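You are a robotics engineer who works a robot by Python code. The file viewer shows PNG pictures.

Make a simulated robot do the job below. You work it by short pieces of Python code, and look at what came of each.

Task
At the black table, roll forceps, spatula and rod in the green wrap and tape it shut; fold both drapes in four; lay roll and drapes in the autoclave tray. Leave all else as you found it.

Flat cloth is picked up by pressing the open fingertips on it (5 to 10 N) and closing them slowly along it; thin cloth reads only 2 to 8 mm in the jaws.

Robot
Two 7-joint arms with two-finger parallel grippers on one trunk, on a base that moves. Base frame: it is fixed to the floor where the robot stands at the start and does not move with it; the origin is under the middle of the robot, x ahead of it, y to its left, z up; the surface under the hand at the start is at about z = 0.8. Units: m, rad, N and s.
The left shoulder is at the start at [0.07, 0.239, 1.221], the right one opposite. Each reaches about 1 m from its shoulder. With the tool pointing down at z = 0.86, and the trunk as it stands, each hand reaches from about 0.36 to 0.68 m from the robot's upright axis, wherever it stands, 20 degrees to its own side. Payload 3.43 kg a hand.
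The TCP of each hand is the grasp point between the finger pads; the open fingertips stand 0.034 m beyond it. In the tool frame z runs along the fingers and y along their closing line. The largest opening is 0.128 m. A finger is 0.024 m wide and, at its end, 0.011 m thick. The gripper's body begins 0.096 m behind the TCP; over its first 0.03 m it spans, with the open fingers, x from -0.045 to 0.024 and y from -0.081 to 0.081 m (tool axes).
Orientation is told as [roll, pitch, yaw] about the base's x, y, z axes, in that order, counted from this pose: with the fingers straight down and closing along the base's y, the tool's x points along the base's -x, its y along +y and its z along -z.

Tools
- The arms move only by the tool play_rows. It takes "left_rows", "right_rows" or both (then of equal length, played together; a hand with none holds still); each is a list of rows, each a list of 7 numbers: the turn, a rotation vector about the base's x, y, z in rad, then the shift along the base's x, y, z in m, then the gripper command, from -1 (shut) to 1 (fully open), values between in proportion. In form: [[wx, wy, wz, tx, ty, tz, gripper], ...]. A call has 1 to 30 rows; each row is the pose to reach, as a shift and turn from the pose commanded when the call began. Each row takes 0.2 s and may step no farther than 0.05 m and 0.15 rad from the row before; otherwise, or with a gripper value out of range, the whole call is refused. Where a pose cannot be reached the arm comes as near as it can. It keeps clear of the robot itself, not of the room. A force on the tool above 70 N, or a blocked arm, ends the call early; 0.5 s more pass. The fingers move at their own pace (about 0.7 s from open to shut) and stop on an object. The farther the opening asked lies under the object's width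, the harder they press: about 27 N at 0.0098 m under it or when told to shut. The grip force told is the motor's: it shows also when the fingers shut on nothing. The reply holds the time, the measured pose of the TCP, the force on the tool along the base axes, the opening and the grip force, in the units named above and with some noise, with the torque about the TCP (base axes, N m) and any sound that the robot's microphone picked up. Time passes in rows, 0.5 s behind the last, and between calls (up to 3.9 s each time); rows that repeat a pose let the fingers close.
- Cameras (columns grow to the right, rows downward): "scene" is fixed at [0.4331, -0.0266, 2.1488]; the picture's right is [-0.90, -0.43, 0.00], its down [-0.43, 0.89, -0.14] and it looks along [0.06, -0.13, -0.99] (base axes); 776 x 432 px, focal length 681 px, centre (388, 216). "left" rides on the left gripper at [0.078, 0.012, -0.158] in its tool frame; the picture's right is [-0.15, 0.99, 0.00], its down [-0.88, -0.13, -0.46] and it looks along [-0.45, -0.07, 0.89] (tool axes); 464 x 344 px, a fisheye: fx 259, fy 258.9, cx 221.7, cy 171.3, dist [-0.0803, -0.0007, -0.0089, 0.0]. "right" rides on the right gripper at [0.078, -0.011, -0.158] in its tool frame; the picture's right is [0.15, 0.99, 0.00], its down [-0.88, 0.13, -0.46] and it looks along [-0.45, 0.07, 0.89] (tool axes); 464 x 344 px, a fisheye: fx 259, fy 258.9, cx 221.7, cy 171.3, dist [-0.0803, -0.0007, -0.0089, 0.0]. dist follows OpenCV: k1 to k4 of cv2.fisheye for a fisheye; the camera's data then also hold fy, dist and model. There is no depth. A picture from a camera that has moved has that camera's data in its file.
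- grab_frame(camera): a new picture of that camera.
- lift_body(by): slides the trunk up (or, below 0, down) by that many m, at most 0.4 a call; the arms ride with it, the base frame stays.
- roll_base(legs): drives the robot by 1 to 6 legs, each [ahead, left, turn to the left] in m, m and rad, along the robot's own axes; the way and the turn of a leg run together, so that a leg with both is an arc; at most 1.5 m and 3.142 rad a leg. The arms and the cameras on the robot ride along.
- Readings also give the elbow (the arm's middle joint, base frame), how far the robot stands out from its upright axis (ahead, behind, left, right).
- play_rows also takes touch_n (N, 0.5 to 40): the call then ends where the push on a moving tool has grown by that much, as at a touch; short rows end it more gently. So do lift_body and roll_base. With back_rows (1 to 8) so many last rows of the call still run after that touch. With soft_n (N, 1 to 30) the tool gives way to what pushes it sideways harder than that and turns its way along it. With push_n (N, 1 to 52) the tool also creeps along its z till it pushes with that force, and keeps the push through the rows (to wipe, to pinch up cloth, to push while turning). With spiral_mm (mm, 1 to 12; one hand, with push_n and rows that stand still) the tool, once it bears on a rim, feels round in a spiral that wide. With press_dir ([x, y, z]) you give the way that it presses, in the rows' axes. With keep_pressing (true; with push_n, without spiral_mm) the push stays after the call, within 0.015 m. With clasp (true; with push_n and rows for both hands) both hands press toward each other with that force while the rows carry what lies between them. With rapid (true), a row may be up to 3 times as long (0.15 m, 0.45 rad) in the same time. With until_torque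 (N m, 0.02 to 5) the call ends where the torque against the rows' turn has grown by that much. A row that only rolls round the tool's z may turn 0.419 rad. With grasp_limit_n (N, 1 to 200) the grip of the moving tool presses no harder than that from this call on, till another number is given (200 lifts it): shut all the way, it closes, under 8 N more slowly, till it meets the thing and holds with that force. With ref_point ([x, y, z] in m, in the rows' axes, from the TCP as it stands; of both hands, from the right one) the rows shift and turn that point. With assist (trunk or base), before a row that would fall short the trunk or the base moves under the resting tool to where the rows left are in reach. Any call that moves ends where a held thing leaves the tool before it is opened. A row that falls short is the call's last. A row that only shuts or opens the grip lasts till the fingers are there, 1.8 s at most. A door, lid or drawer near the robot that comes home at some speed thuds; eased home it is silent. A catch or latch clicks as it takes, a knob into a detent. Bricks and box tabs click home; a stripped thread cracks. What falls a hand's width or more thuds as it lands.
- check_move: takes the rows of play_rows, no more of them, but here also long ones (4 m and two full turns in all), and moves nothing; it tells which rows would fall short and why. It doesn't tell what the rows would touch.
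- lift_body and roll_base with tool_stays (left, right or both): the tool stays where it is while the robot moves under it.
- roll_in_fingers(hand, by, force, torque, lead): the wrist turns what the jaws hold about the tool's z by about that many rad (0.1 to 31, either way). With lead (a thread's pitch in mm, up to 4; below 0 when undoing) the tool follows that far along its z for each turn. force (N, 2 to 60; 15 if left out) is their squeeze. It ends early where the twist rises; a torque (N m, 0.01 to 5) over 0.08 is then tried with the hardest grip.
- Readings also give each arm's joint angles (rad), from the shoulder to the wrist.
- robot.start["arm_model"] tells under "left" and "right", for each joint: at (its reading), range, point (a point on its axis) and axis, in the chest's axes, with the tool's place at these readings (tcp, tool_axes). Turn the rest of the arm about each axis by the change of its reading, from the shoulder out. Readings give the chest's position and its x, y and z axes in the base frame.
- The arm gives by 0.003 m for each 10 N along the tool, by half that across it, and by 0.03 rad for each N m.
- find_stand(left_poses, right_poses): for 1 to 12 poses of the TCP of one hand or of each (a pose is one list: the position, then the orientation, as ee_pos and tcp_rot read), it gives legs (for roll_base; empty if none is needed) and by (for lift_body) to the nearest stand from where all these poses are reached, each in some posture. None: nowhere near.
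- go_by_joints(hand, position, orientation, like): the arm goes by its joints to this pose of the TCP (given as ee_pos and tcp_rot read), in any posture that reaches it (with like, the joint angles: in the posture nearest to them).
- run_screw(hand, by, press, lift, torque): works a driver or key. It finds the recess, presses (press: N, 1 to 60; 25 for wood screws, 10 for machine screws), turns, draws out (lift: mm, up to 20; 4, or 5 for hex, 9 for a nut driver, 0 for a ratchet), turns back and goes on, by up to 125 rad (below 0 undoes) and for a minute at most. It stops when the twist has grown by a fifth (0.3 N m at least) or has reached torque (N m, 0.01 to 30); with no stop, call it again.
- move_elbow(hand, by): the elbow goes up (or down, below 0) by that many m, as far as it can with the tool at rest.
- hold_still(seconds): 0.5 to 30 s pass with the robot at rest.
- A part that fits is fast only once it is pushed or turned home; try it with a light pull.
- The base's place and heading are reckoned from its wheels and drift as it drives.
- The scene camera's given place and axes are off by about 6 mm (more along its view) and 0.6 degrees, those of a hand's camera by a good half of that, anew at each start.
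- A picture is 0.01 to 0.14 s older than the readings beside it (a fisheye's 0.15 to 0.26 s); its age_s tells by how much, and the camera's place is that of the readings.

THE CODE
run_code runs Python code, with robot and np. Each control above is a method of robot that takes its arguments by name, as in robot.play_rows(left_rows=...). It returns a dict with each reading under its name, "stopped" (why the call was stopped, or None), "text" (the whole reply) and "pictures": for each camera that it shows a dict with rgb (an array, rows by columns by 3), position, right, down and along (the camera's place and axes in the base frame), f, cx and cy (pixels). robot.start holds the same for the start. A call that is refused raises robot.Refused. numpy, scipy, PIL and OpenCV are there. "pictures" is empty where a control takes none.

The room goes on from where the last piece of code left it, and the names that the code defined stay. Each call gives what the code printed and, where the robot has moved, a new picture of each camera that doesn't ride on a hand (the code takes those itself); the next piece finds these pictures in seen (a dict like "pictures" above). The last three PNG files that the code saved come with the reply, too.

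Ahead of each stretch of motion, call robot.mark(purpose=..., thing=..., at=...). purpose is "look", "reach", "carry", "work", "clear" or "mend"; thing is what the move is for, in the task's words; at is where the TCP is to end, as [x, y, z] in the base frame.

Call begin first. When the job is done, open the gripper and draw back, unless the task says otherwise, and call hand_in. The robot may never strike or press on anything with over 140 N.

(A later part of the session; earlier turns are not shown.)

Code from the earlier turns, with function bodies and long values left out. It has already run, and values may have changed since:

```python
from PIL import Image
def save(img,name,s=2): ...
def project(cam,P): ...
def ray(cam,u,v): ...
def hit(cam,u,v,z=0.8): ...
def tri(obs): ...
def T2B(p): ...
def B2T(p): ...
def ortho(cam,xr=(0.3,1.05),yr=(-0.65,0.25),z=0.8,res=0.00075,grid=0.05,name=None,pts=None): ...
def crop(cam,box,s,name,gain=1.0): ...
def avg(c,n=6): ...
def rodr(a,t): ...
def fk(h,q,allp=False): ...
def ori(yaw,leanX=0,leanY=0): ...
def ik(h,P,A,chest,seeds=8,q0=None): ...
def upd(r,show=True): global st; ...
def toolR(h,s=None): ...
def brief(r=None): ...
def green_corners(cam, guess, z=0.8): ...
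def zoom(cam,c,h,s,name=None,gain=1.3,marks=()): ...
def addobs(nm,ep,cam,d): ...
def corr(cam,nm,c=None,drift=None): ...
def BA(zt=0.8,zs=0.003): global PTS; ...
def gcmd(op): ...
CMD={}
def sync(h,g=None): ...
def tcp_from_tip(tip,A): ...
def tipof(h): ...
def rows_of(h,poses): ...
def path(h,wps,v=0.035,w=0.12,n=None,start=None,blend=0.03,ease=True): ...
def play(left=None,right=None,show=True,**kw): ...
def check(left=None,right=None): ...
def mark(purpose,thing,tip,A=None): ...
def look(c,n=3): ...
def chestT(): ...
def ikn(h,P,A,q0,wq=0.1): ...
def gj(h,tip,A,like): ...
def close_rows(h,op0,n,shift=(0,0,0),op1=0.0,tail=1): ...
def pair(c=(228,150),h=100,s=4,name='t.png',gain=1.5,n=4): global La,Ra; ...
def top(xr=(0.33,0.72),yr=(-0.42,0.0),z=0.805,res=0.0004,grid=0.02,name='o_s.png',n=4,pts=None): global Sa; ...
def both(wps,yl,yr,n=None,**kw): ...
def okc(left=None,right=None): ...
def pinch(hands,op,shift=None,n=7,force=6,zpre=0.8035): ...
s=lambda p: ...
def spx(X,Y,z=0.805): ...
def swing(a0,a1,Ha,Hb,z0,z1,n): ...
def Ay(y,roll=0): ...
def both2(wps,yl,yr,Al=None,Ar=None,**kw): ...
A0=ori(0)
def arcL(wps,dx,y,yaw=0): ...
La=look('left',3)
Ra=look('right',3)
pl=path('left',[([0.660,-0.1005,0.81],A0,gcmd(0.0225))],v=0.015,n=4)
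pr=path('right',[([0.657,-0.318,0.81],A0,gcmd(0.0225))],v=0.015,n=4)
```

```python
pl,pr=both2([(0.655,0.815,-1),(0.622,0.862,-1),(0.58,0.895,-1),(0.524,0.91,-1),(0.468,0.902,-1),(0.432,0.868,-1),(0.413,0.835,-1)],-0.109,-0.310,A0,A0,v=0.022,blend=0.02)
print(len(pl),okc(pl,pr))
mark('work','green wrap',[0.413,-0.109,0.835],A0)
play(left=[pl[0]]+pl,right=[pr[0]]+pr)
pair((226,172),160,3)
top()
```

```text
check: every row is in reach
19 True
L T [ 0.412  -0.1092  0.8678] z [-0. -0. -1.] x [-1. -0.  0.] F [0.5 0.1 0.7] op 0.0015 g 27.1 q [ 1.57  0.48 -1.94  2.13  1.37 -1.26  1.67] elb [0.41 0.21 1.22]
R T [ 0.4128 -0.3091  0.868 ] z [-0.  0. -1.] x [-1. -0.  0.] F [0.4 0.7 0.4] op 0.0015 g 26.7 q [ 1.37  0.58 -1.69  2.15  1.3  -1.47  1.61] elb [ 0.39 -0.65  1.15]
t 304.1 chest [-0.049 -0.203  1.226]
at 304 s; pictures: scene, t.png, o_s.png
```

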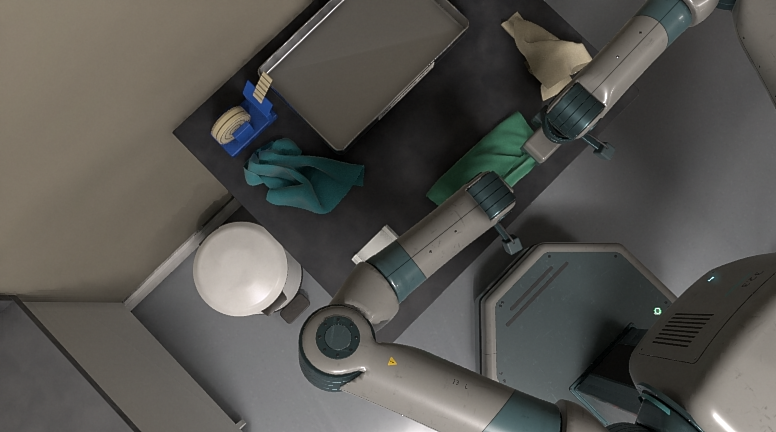

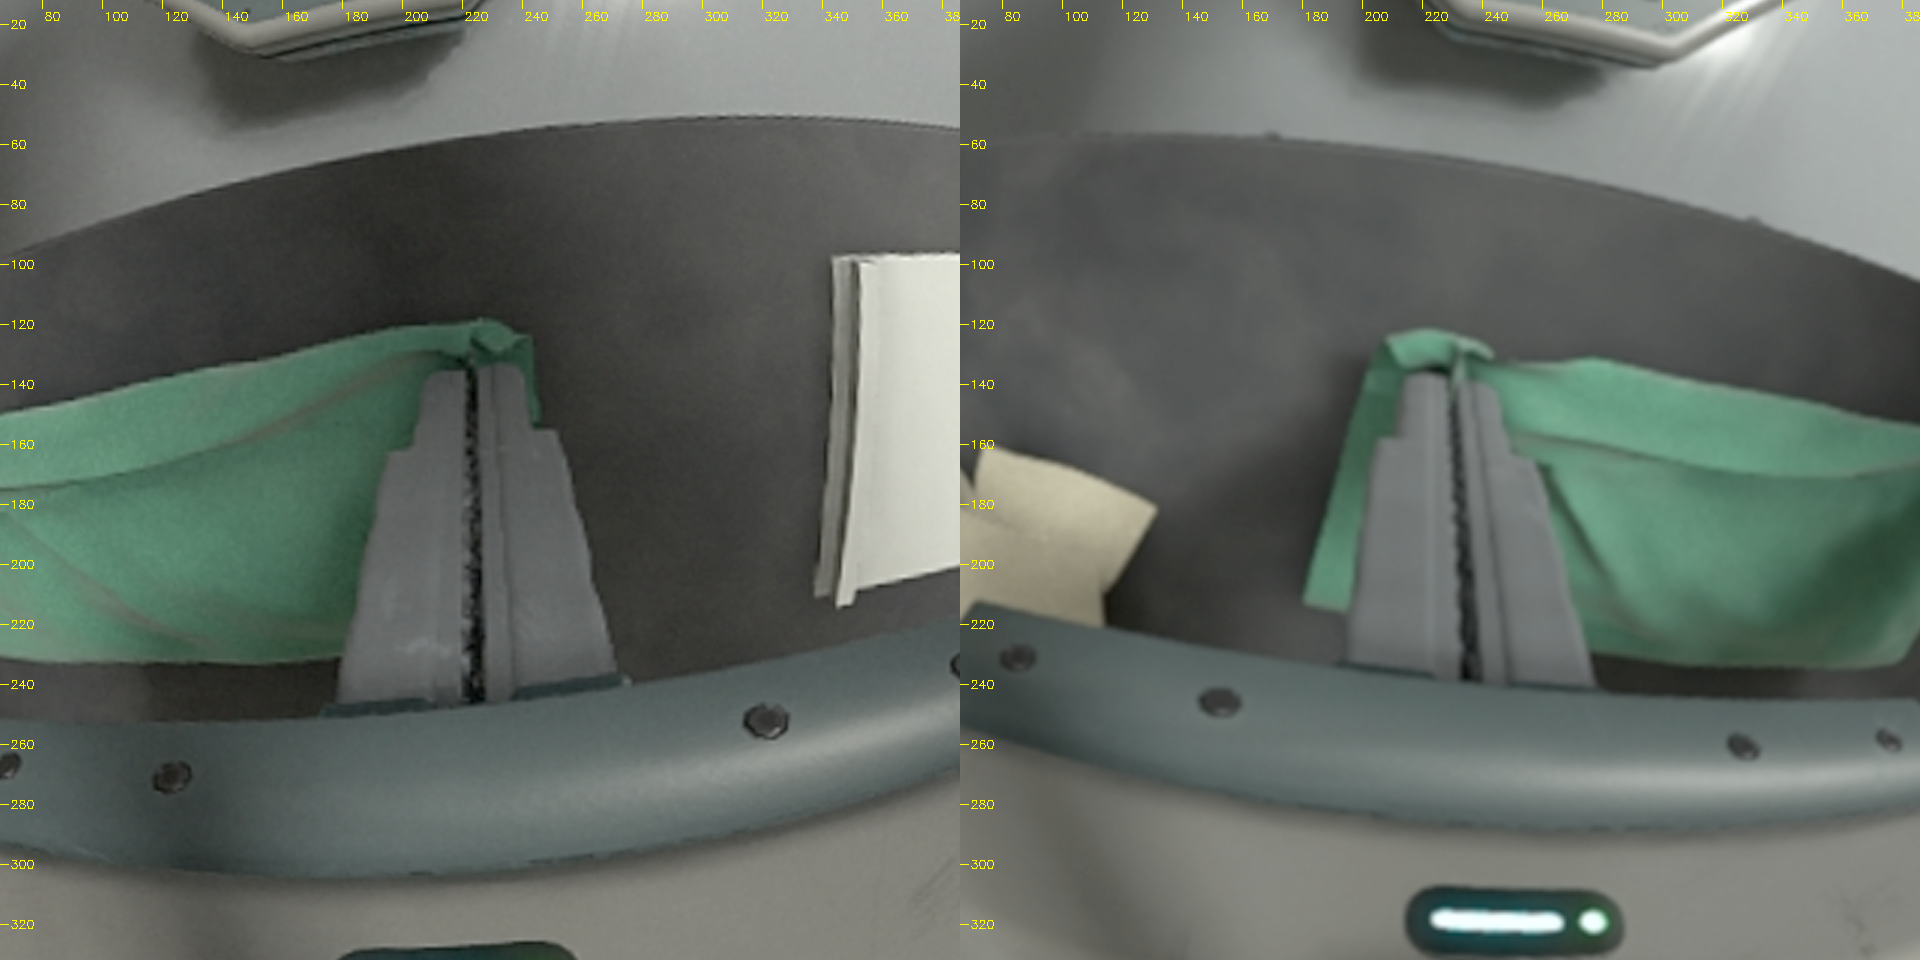

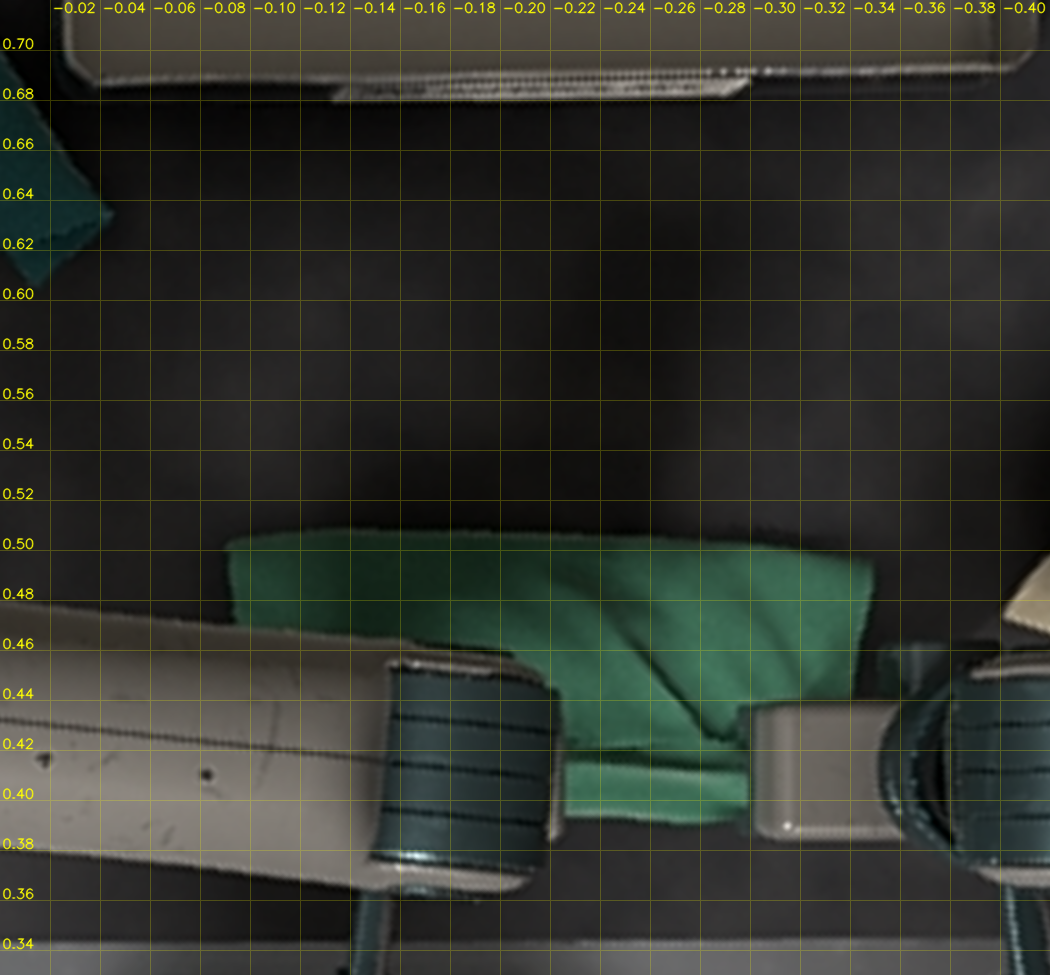

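```python
for ln in (-20,-30,-40,-50):
    A=ori(0,ln)
    pl,pr=both2([(0.402,0.815,-1)],-0.111,-0.308,A,A,v=0.02)
    r=check(left=pl,right=pr);print(ln,r['text'][:400])
```

```text
check: every row is in reach
-20 every row is in reach
check: every row is in reach
-30 every row is in reach
check: every row is in reach
-40 every row is in reach
check: every row is in reach
-50 every row is in reach
at 304 s; pictures: scene
```

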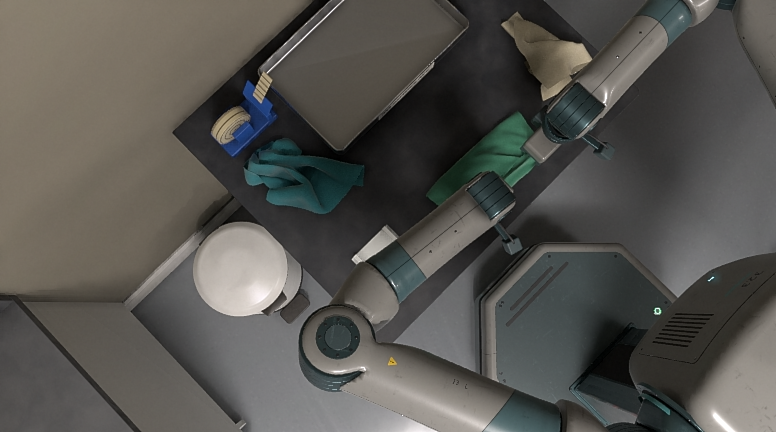

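```python
A=ori(0,-50)
pl,pr=both2([(0.405,0.820,-1)],-0.111,-0.308,A,A,v=0.02,w=0.13)
mark('work','green wrap',[0.405,-0.111,0.82],A)
play(left=pl,right=pr)
pair((226,172),160,3)
top()
```

```text
L T [ 0.3779 -0.1118  0.8412] z [ 0.77 -0.   -0.64] x [-0.64 -0.   -0.77] F [-2.1  1.1  2.3] op 0.0015 g 26.7 q [ 1.32  0.25 -2.3   2.46  0.18 -1.97  2.35] elb [0.42 0.12 1.1 ]
R T [ 0.3784 -0.3068  0.8412] z [ 0.77  0.   -0.64] x [-0.64 -0.   -0.77] F [ 0.1 -0.4 -1.2] op 0.0015 g 26.6 q [ 1.15  0.41 -2.13  2.48  0.03 -2.    2.1 ] elb [ 0.38 -0.58  1.05]
t 306.2 chest [-0.05  -0.203  1.225]
at 306 s; pictures: scene, t.png, o_s.png
```

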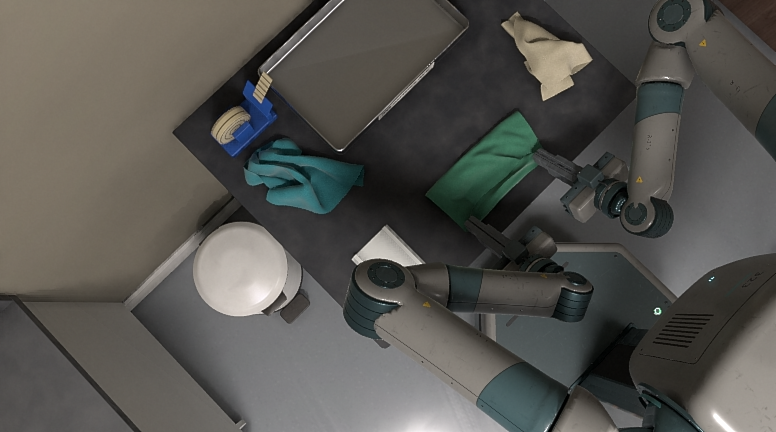

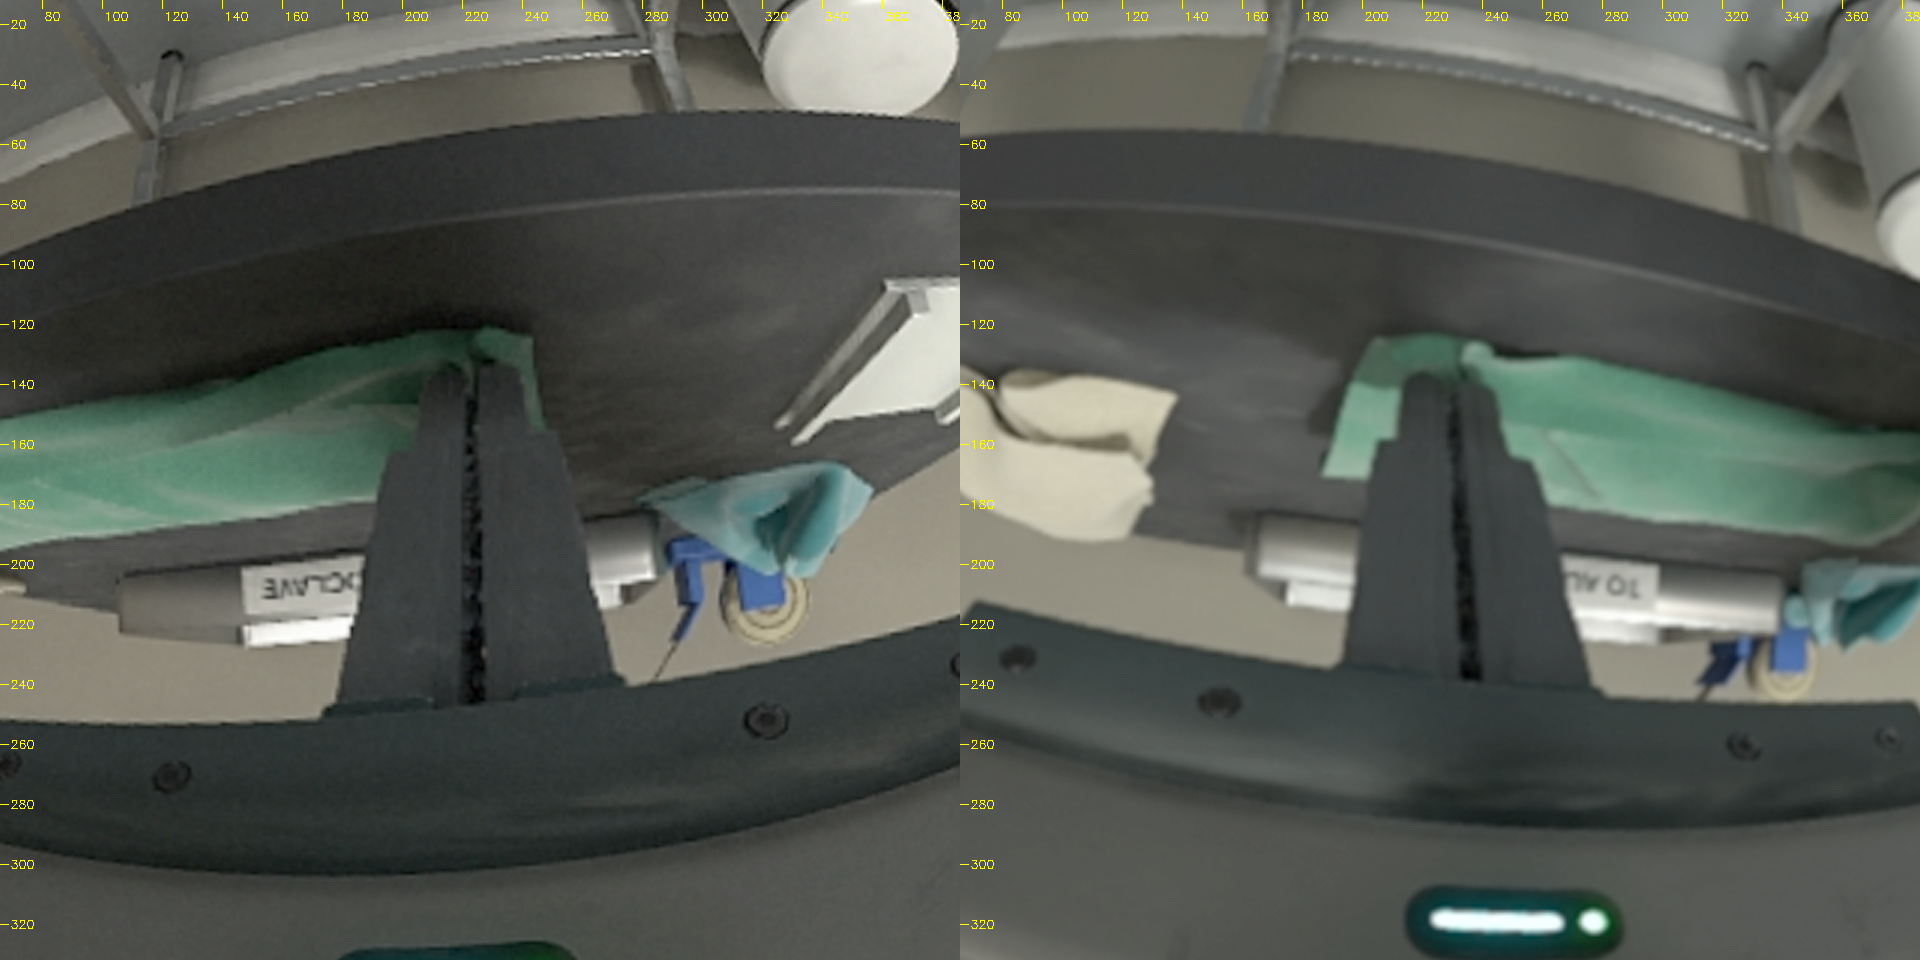

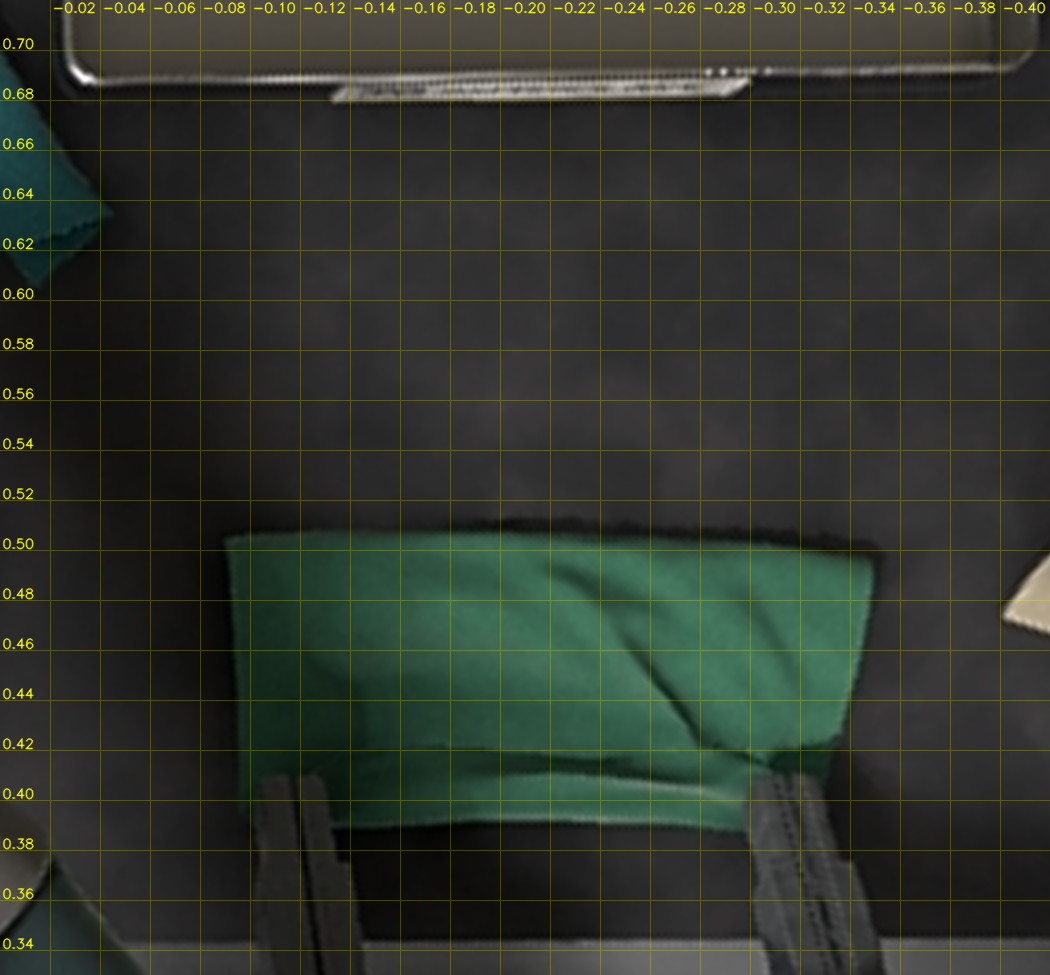

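```python
Ltape,Rtape=La,Ra
ALg,ARg=ori(-90,0,10),ori(90,0,-10)
A=ori(0,-50)
ol=[(CMD['left']['p'],A,gcmd(0.012)),(CMD['left']['p'],A,gcmd(0.02)),(CMD['left']['p']+[-0.002,0,0.004],A,gcmd(0.022))]
orr=[(CMD['right']['p'],A,gcmd(0.012)),(CMD['right']['p'],A,gcmd(0.02)),(CMD['right']['p']+[-0.002,0,0.004],A,gcmd(0.022))]
pl=path('left',[([0.392,-0.108,0.855],ori(-12,-42,2),gcmd(0.03)),([0.44,-0.12,0.885],ori(-50,-18,8),gcmd(0.05)),([0.487,-0.158,0.872],ALg,gcmd(0.062))],start=s(ol),w=0.115,n=20)
pr=path('right',[([0.392,-0.311,0.855],ori(12,-42,-2),gcmd(0.03)),([0.44,-0.30,0.885],ori(50,-18,-8),gcmd(0.05)),([0.487,-0.262,0.872],ARg,gcmd(0.062))],start=s(orr),w=0.115,n=20)
r=check(left=ol+pl,right=orr+pr);print(r['text'][:600])
dn=check(left=ol+pl+path('left',[([0.487,-0.158,0.805],None,None)],start=s(pl),n=3),right=orr+pr+path('right',[([0.487,-0.262,0.805],None,None)],start=s(pr),n=3))
```

```text
check: left hand would fall short: row 6, 7, 8, 9, 10, 11, 12 (row 6: joint 4 at its end (1 is at the shoulder); short by 0.003 m and 0.017 rad; another posture of the arm reaches the last pose; with assist the robot looks for a place from which the rows are in reach)
right hand would fall short: row 6, 7, 8, 9, 10, 11, 12, 13, 14 (row 6: joint 4, 6 at its end (1 is at the shoulder); short by 0.011 m and 0.07 rad; another posture of the arm reaches the last pose; with assist the robot looks for a place from which the rows are in reach)
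left hand would fall short: row 6, 7, 8, 9, 10, 11, 12 (row 6: joint 4 at its end (1 is at the shoulder); short by 0.003 m and 0.017 rad; another posture of the arm reaches the last pose; with assist the robot looks for a place from which the rows are in reach)
right hand would fall short: row 6, 7, 8, 9, 10, 11, 12, 13, 14 (row 6: joint 4, 6 at its end (1 is at the shoulder); short by 0.011 m and 0.07 rad; another posture of the arm reaches the last pose; with assist the robot looks for a place from which the rows are in reach)
check: left hand would fall short: row 6, 7, 8, 9, 10, 11, 12 (row 6: joint 4 at its end (1 is at the shoulder); short by 0.003 m and 0.017 rad; another posture of the arm reaches the last pose; with assist the robot looks for a place from which the rows are in reach)
right hand would fall short: row 6, 7, 8, 9, 10, 11, 12, 13, 14 (row 6: joint 4, 6 at its end (1 is at the shoulder); short by 0.011 m and 0.07 rad; another posture of the arm reaches the last pose; with assist the robot looks for a place from which the rows are in reach)
at 306 s; pictures: scene
```

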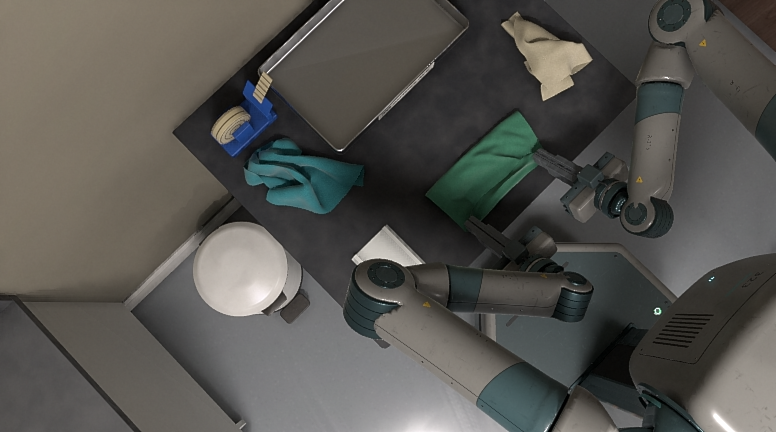

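```python
pl=path('left',[([0.402,-0.108,0.852],ori(-4,-32,1),gcmd(0.03)),([0.44,-0.12,0.882],ori(-40,-10,6),gcmd(0.05)),([0.487,-0.158,0.872],ALg,gcmd(0.062))],start=s(ol),w=0.115,n=20)
pr=path('right',[([0.402,-0.311,0.852],ori(4,-32,-1),gcmd(0.03)),([0.44,-0.30,0.882],ori(40,-10,-6),gcmd(0.05)),([0.487,-0.262,0.872],ARg,gcmd(0.062))],start=s(orr),w=0.115,n=20)
ok=okc(ol+pl+path('left',[([0.487,-0.158,0.805],None,None)],start=s(pl),n=3),orr+pr+path('right',[([0.487,-0.262,0.805],None,None)],start=s(pr),n=3))
if ok:
    mark('clear','green wrap',[0.487,-0.158,0.872],ALg)
    play(left=ol+pl,right=orr+pr)
    pair((226,172),160,3)
    top()
```

```text
check: right hand would fall short: row 6, 7, 8, 9 (row 6: joint 4 at its end (1 is at the shoulder); short by 0.007 m and 0.052 rad; another posture of the arm reaches the last pose; with assist the robot looks for a place from which the rows are in reach)
at 306 s; pictures: scene
```

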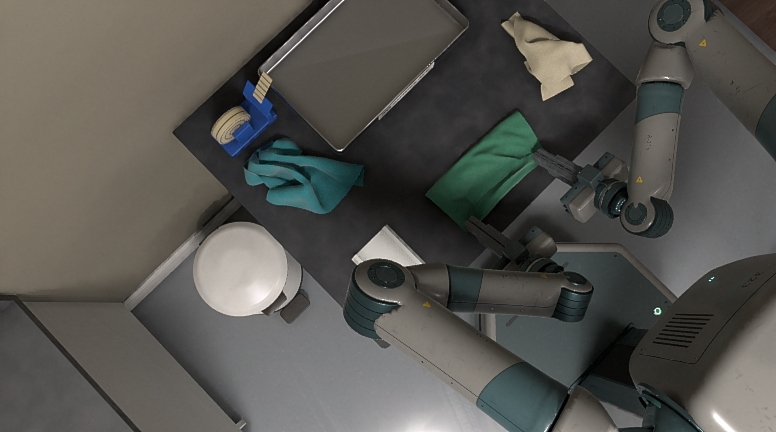

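```python
for x1,z1,l1 in ((0.41,0.845,-28),(0.416,0.845,-26),(0.42,0.845,-22)):
    pl=path('left',[([x1,-0.108,z1],ori(-4,l1,1),gcmd(0.03)),([0.445,-0.12,0.88],ori(-40,-6,6),gcmd(0.05)),([0.487,-0.158,0.872],ALg,gcmd(0.062))],start=s(ol),w=0.115,n=20)
    pr=path('right',[([x1,-0.311,z1],ori(4,l1,-1),gcmd(0.03)),([0.445,-0.30,0.88],ori(40,-6,-6),gcmd(0.05)),([0.487,-0.262,0.872],ARg,gcmd(0.062))],start=s(orr),w=0.115,n=20)
    ok=okc(ol+pl+path('left',[([0.487,-0.158,0.805],None,None)],start=s(pl),n=3),orr+pr+path('right',[([0.487,-0.262,0.805],None,None)],start=s(pr),n=3))
    if ok: break
if ok:
    mark('clear','green wrap',[0.487,-0.158,0.872],ALg)
    play(left=ol+pl,right=orr+pr)
    pair((226,172),160,3)
    top()
```

```text
check: every row is in reach
L T [ 0.4861 -0.1526  0.9039] z [-0.01 -0.17 -0.98] x [-0.    0.98 -0.17] F [-0.4  0.2  0.5] op 0.0627 g 0.0 q [ 1.78  0.4  -2.09  1.92  1.64 -0.92 -0.13] elb [0.41 0.18 1.29]
R T [ 0.4863 -0.267   0.9047] z [-0.    0.18 -0.98] x [-0.   -0.98 -0.18] F [ 0.2  0.2 -0.1] op 0.0627 g 0.0 q [ 1.59  0.53 -1.84  1.94  1.52 -1.14 -0.14] elb [ 0.41 -0.63  1.23]
t 312.0 chest [-0.048 -0.203  1.226]
at 312 s; pictures: scene, t.png, o_s.png
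```

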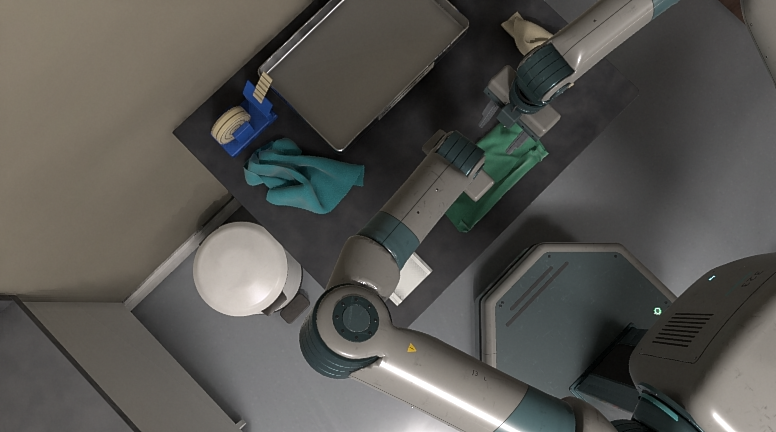

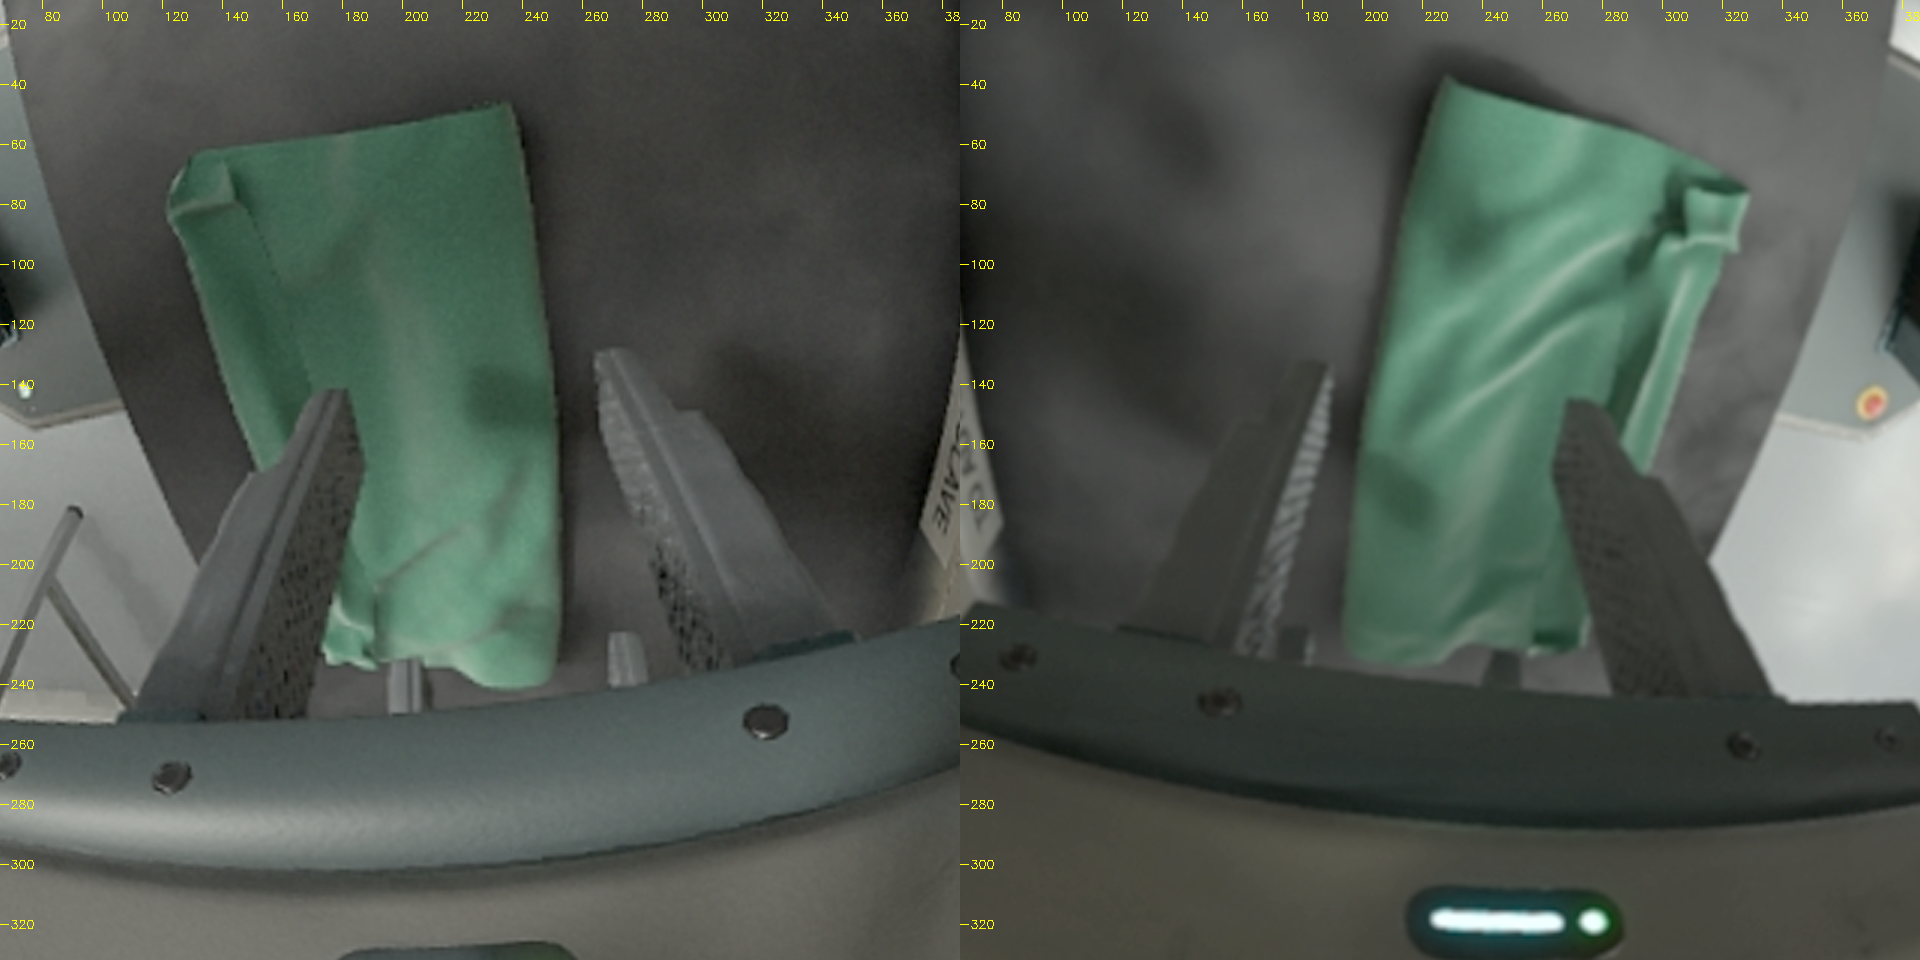

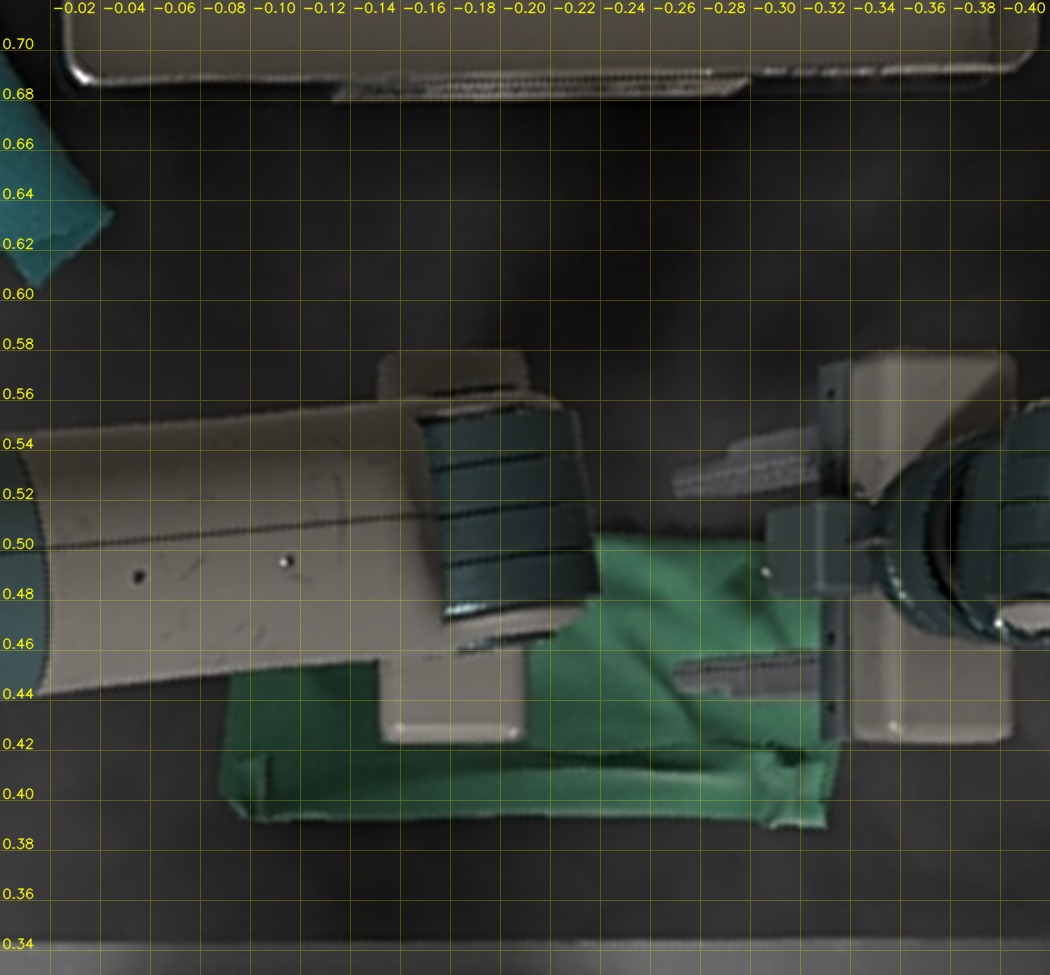

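```python
La=look('left',8);Ra=look('right',8)
def enh(im,g=1.6):
    return np.clip(255*(im/255.)**(1/g),0,255).astype(np.uint8)
a=ortho(La,(0.37,0.54),(-0.37,-0.06),0.808,0.00025,grid=0.02);b=ortho(Ra,(0.37,0.54),(-0.37,-0.06),0.808,0.00025,grid=0.02)
def con(im,lo=40,hi=190): return np.clip((im.astype(float)-lo)/(hi-lo)*255,0,255).astype(np.uint8)
Image.fromarray(np.vstack([con(a),con(b)])).save('o_l.png')
```

```text
at 312 s; pictures: o_l.png
```

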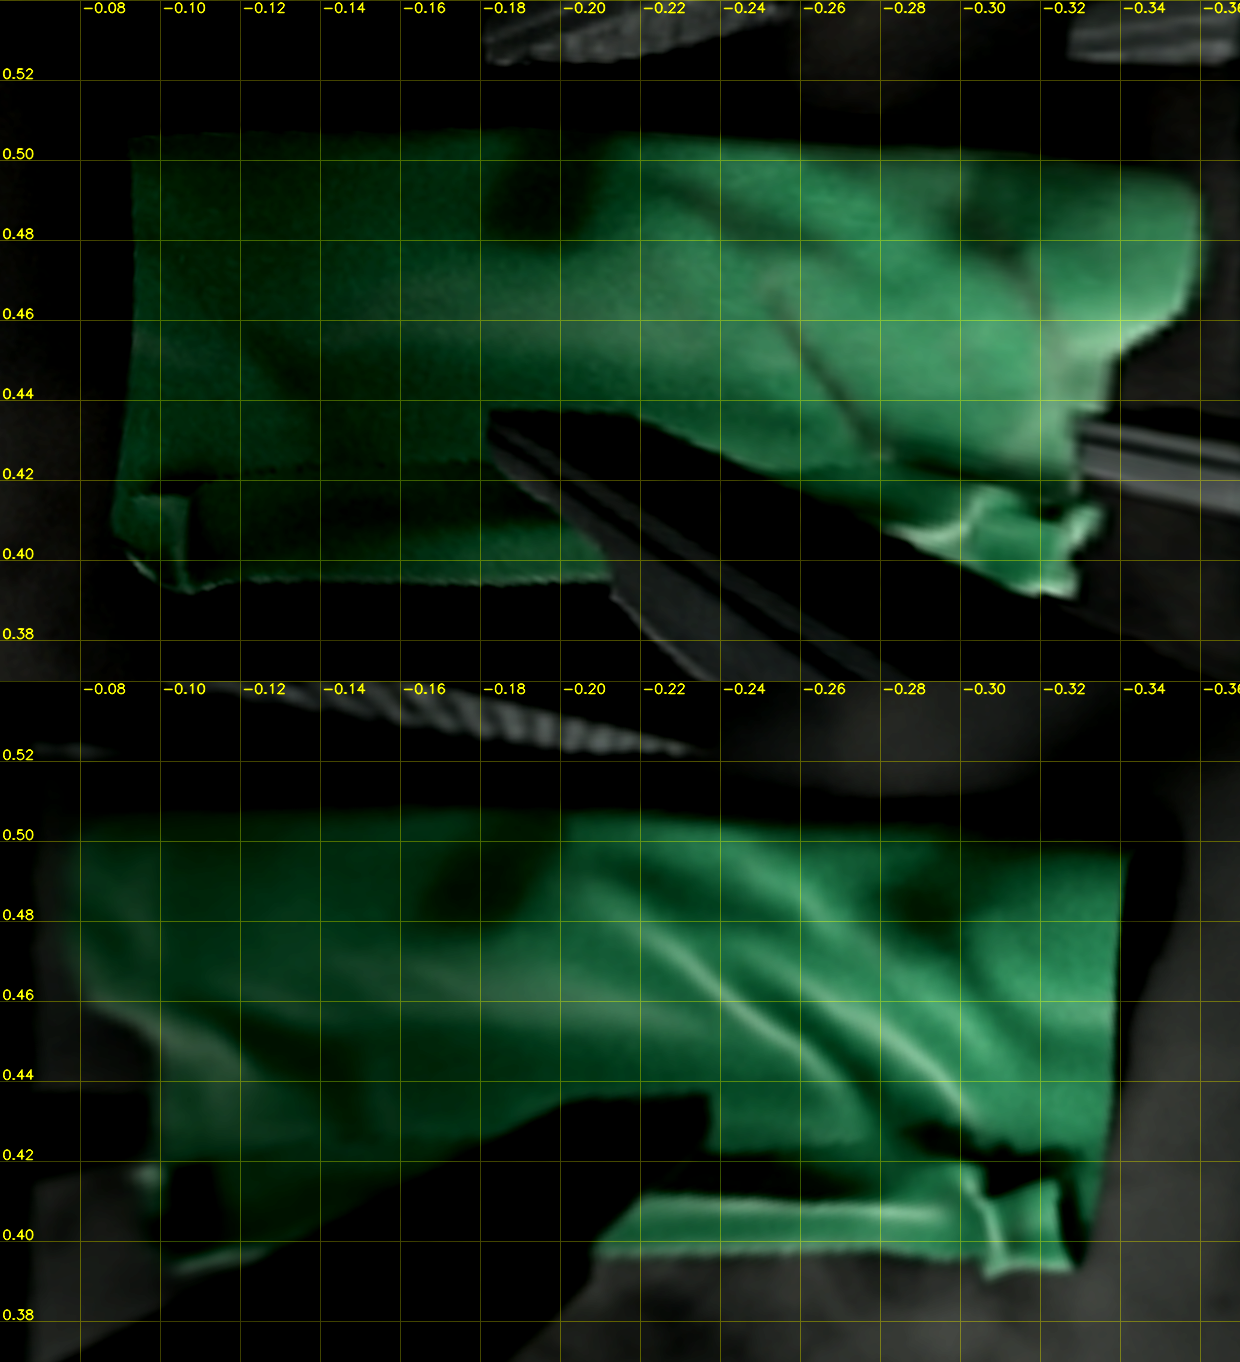

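```python
mark('reach','roll',[0.485,-0.158,0.804],ALg)
pl=path('left',[([0.485,-0.158,0.825],None,gcmd(0.064)),([0.485,-0.158,0.8042],None,None)],v=0.018)
pr=path('right',[([0.482,-0.256,0.825],None,gcmd(0.064)),([0.482,-0.256,0.8042],None,None)],v=0.018,n=len(pl))
if okc(pl,pr):
    play(left=pl,right=pr)
    pair((226,150),100,4)
```

```text
check: every row is in reach
L T [ 0.4843 -0.1528  0.8363] z [-0.01 -0.17 -0.98] x [-0.    0.98 -0.17] F [0.2 0.2 1.5] op 0.0627 g 0.1 q [ 1.66  0.38 -2.14  1.86  1.52 -0.86 -0.1 ] elb [0.42 0.17 1.25]
R T [ 0.4817 -0.261   0.8365] z [-0.01  0.18 -0.98] x [-0.   -0.98 -0.18] F [0.1 0.6 0.8] op 0.0627 g 0.0 q [ 1.49  0.49 -1.9   1.89  1.4  -1.07 -0.13] elb [ 0.41 -0.61  1.18]
t 313.5 chest [-0.048 -0.203  1.226]
at 314 s; pictures: scene, t.png
```

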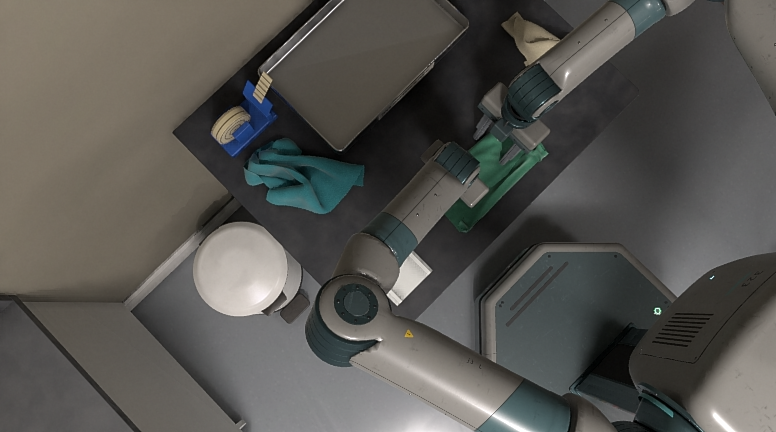

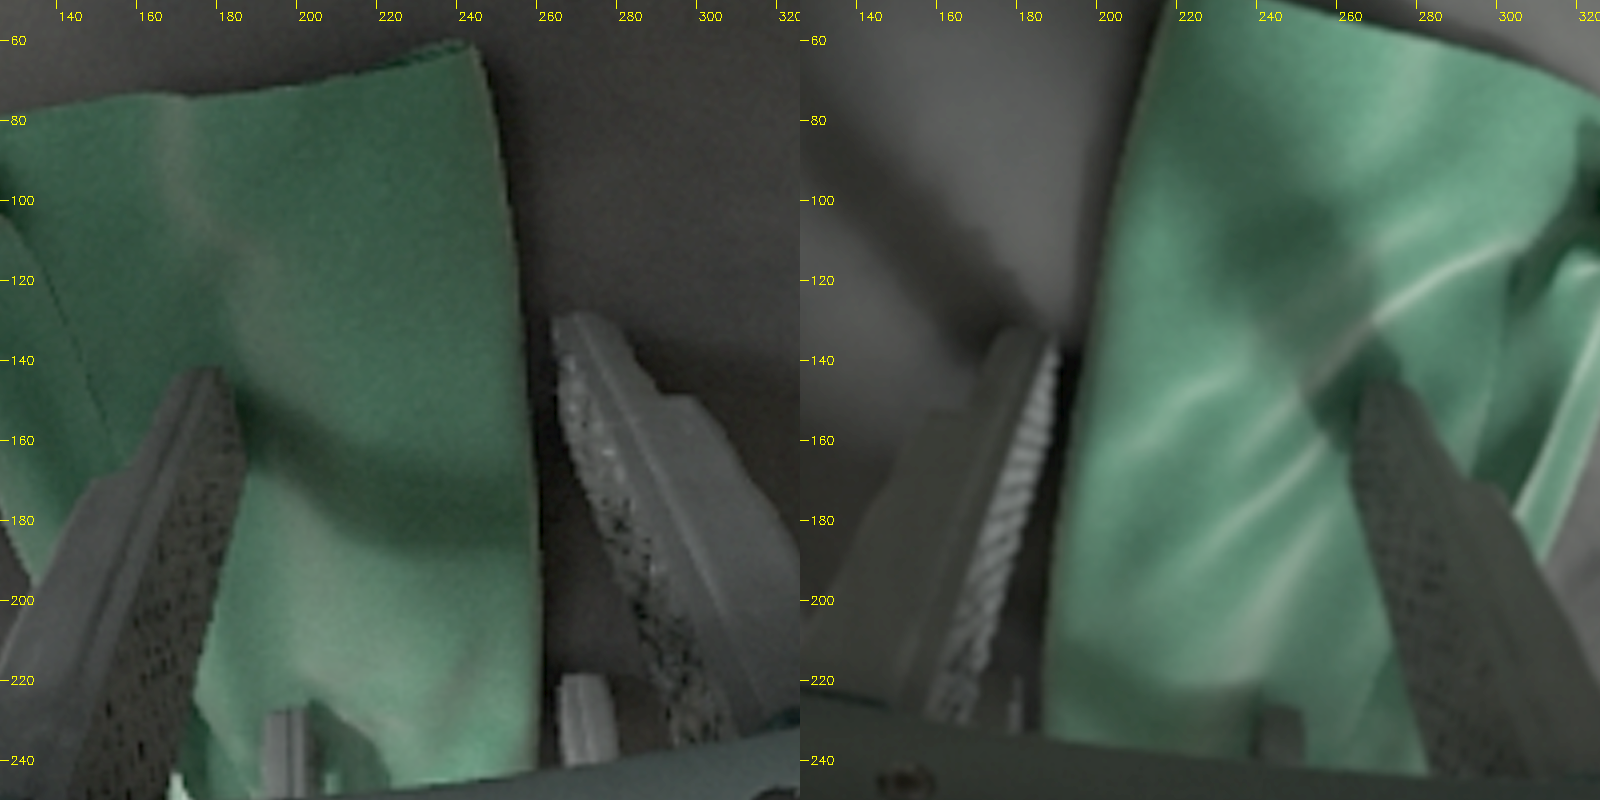

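```python
def gclose(h,op0,op1,n,shift,up=0.0012):
    c=CMD[h];out=[]
    for i in range(0,n+1):
        out.append((c['p']+np.array(shift)*i/n+[0,0,up],c['A'],gcmd(op0+(op1-op0)*i/n)))
    return out
pl=gclose('left',0.06,0.026,7,(0.005,0,0));pr=gclose('right',0.06,0.026,7,(0.005,0,0))
pl+=[pl[-1]]*2;pr+=[pr[-1]]*2
play(left=pl,right=pr,grasp_limit_n=2.5)
pair((226,150),100,4)
```

```text
L T [ 0.4892 -0.1527  0.8378] z [-0.01 -0.17 -0.98] x [ 0.    0.98 -0.17] F [-1.5  0.3  1.3] op 0.0315 g 2.9 q [ 1.66  0.37 -2.14  1.85  1.53 -0.86 -0.12] elb [0.42 0.17 1.25]
R T [ 0.4864 -0.2612  0.8383] z [-0.    0.18 -0.98] x [-0.   -0.98 -0.18] F [1.1 1.1 0. ] op 0.0319 g 3.4 q [ 1.49  0.49 -1.9   1.88  1.41 -1.07 -0.14] elb [ 0.41 -0.61  1.19]
t 317.7 chest [-0.048 -0.203  1.228]
at 321 s; pictures: scene, t.png
```

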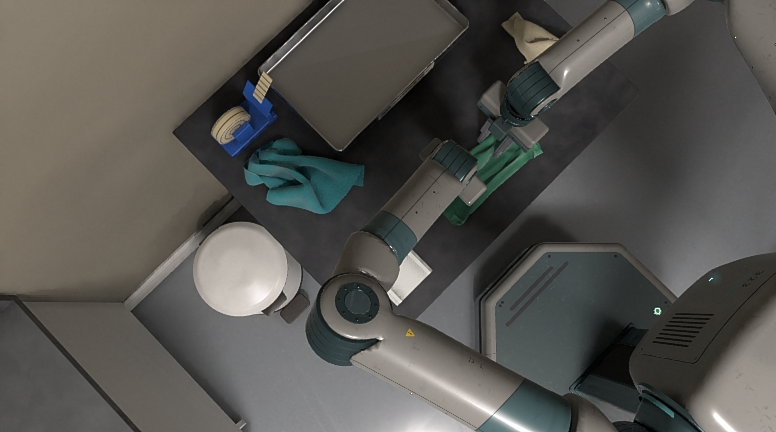

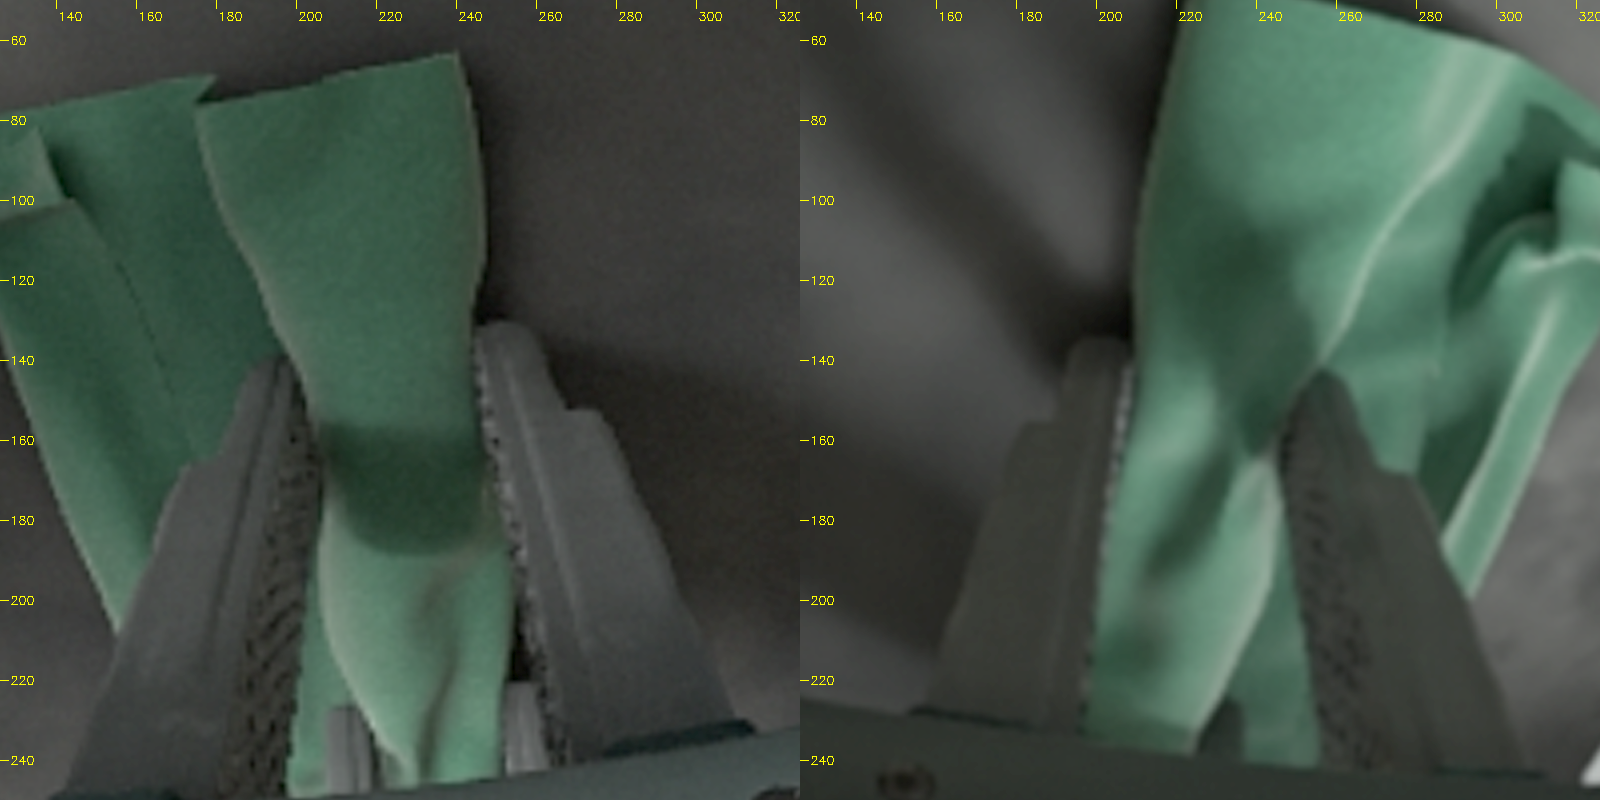

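```python
mark('work','roll',[0.575,-0.158,0.91],ALg)
pl=path('left',[([0.489,-0.158,0.825],None,None),([0.51,-0.158,0.87],None,None),([0.575,-0.158,0.912],None,None)],v=0.014,n=16)
pr=path('right',[([0.4875,-0.256,0.825],None,None),([0.5085,-0.256,0.87],None,None),([0.5735,-0.256,0.912],None,None)],v=0.014,n=16)
if okc(pl,pr):
    play(left=pl,right=pr)
    pair((226,172),160,3)
    top()
```

```text
check: every row is in reach
L T [ 0.5744 -0.1528  0.9436] z [-0.01 -0.17 -0.98] x [ 0.    0.98 -0.17] F [-0.5  0.   0. ] op 0.0315 g 2.9 q [ 1.77  0.37 -2.    1.62  1.83 -1.05 -0.43] elb [0.42 0.17 1.29]
R T [ 0.5737 -0.2613  0.944 ] z [-0.    0.18 -0.98] x [-0.   -0.98 -0.18] F [-0.4  0.6 -0.8] op 0.0319 g 3.6 q [ 1.63  0.46 -1.78  1.66  1.68 -1.22 -0.39] elb [ 0.42 -0.6   1.24]
t 324.5 chest [-0.048 -0.202  1.226]
at 329 s; pictures: scene, t.png, o_s.png
```

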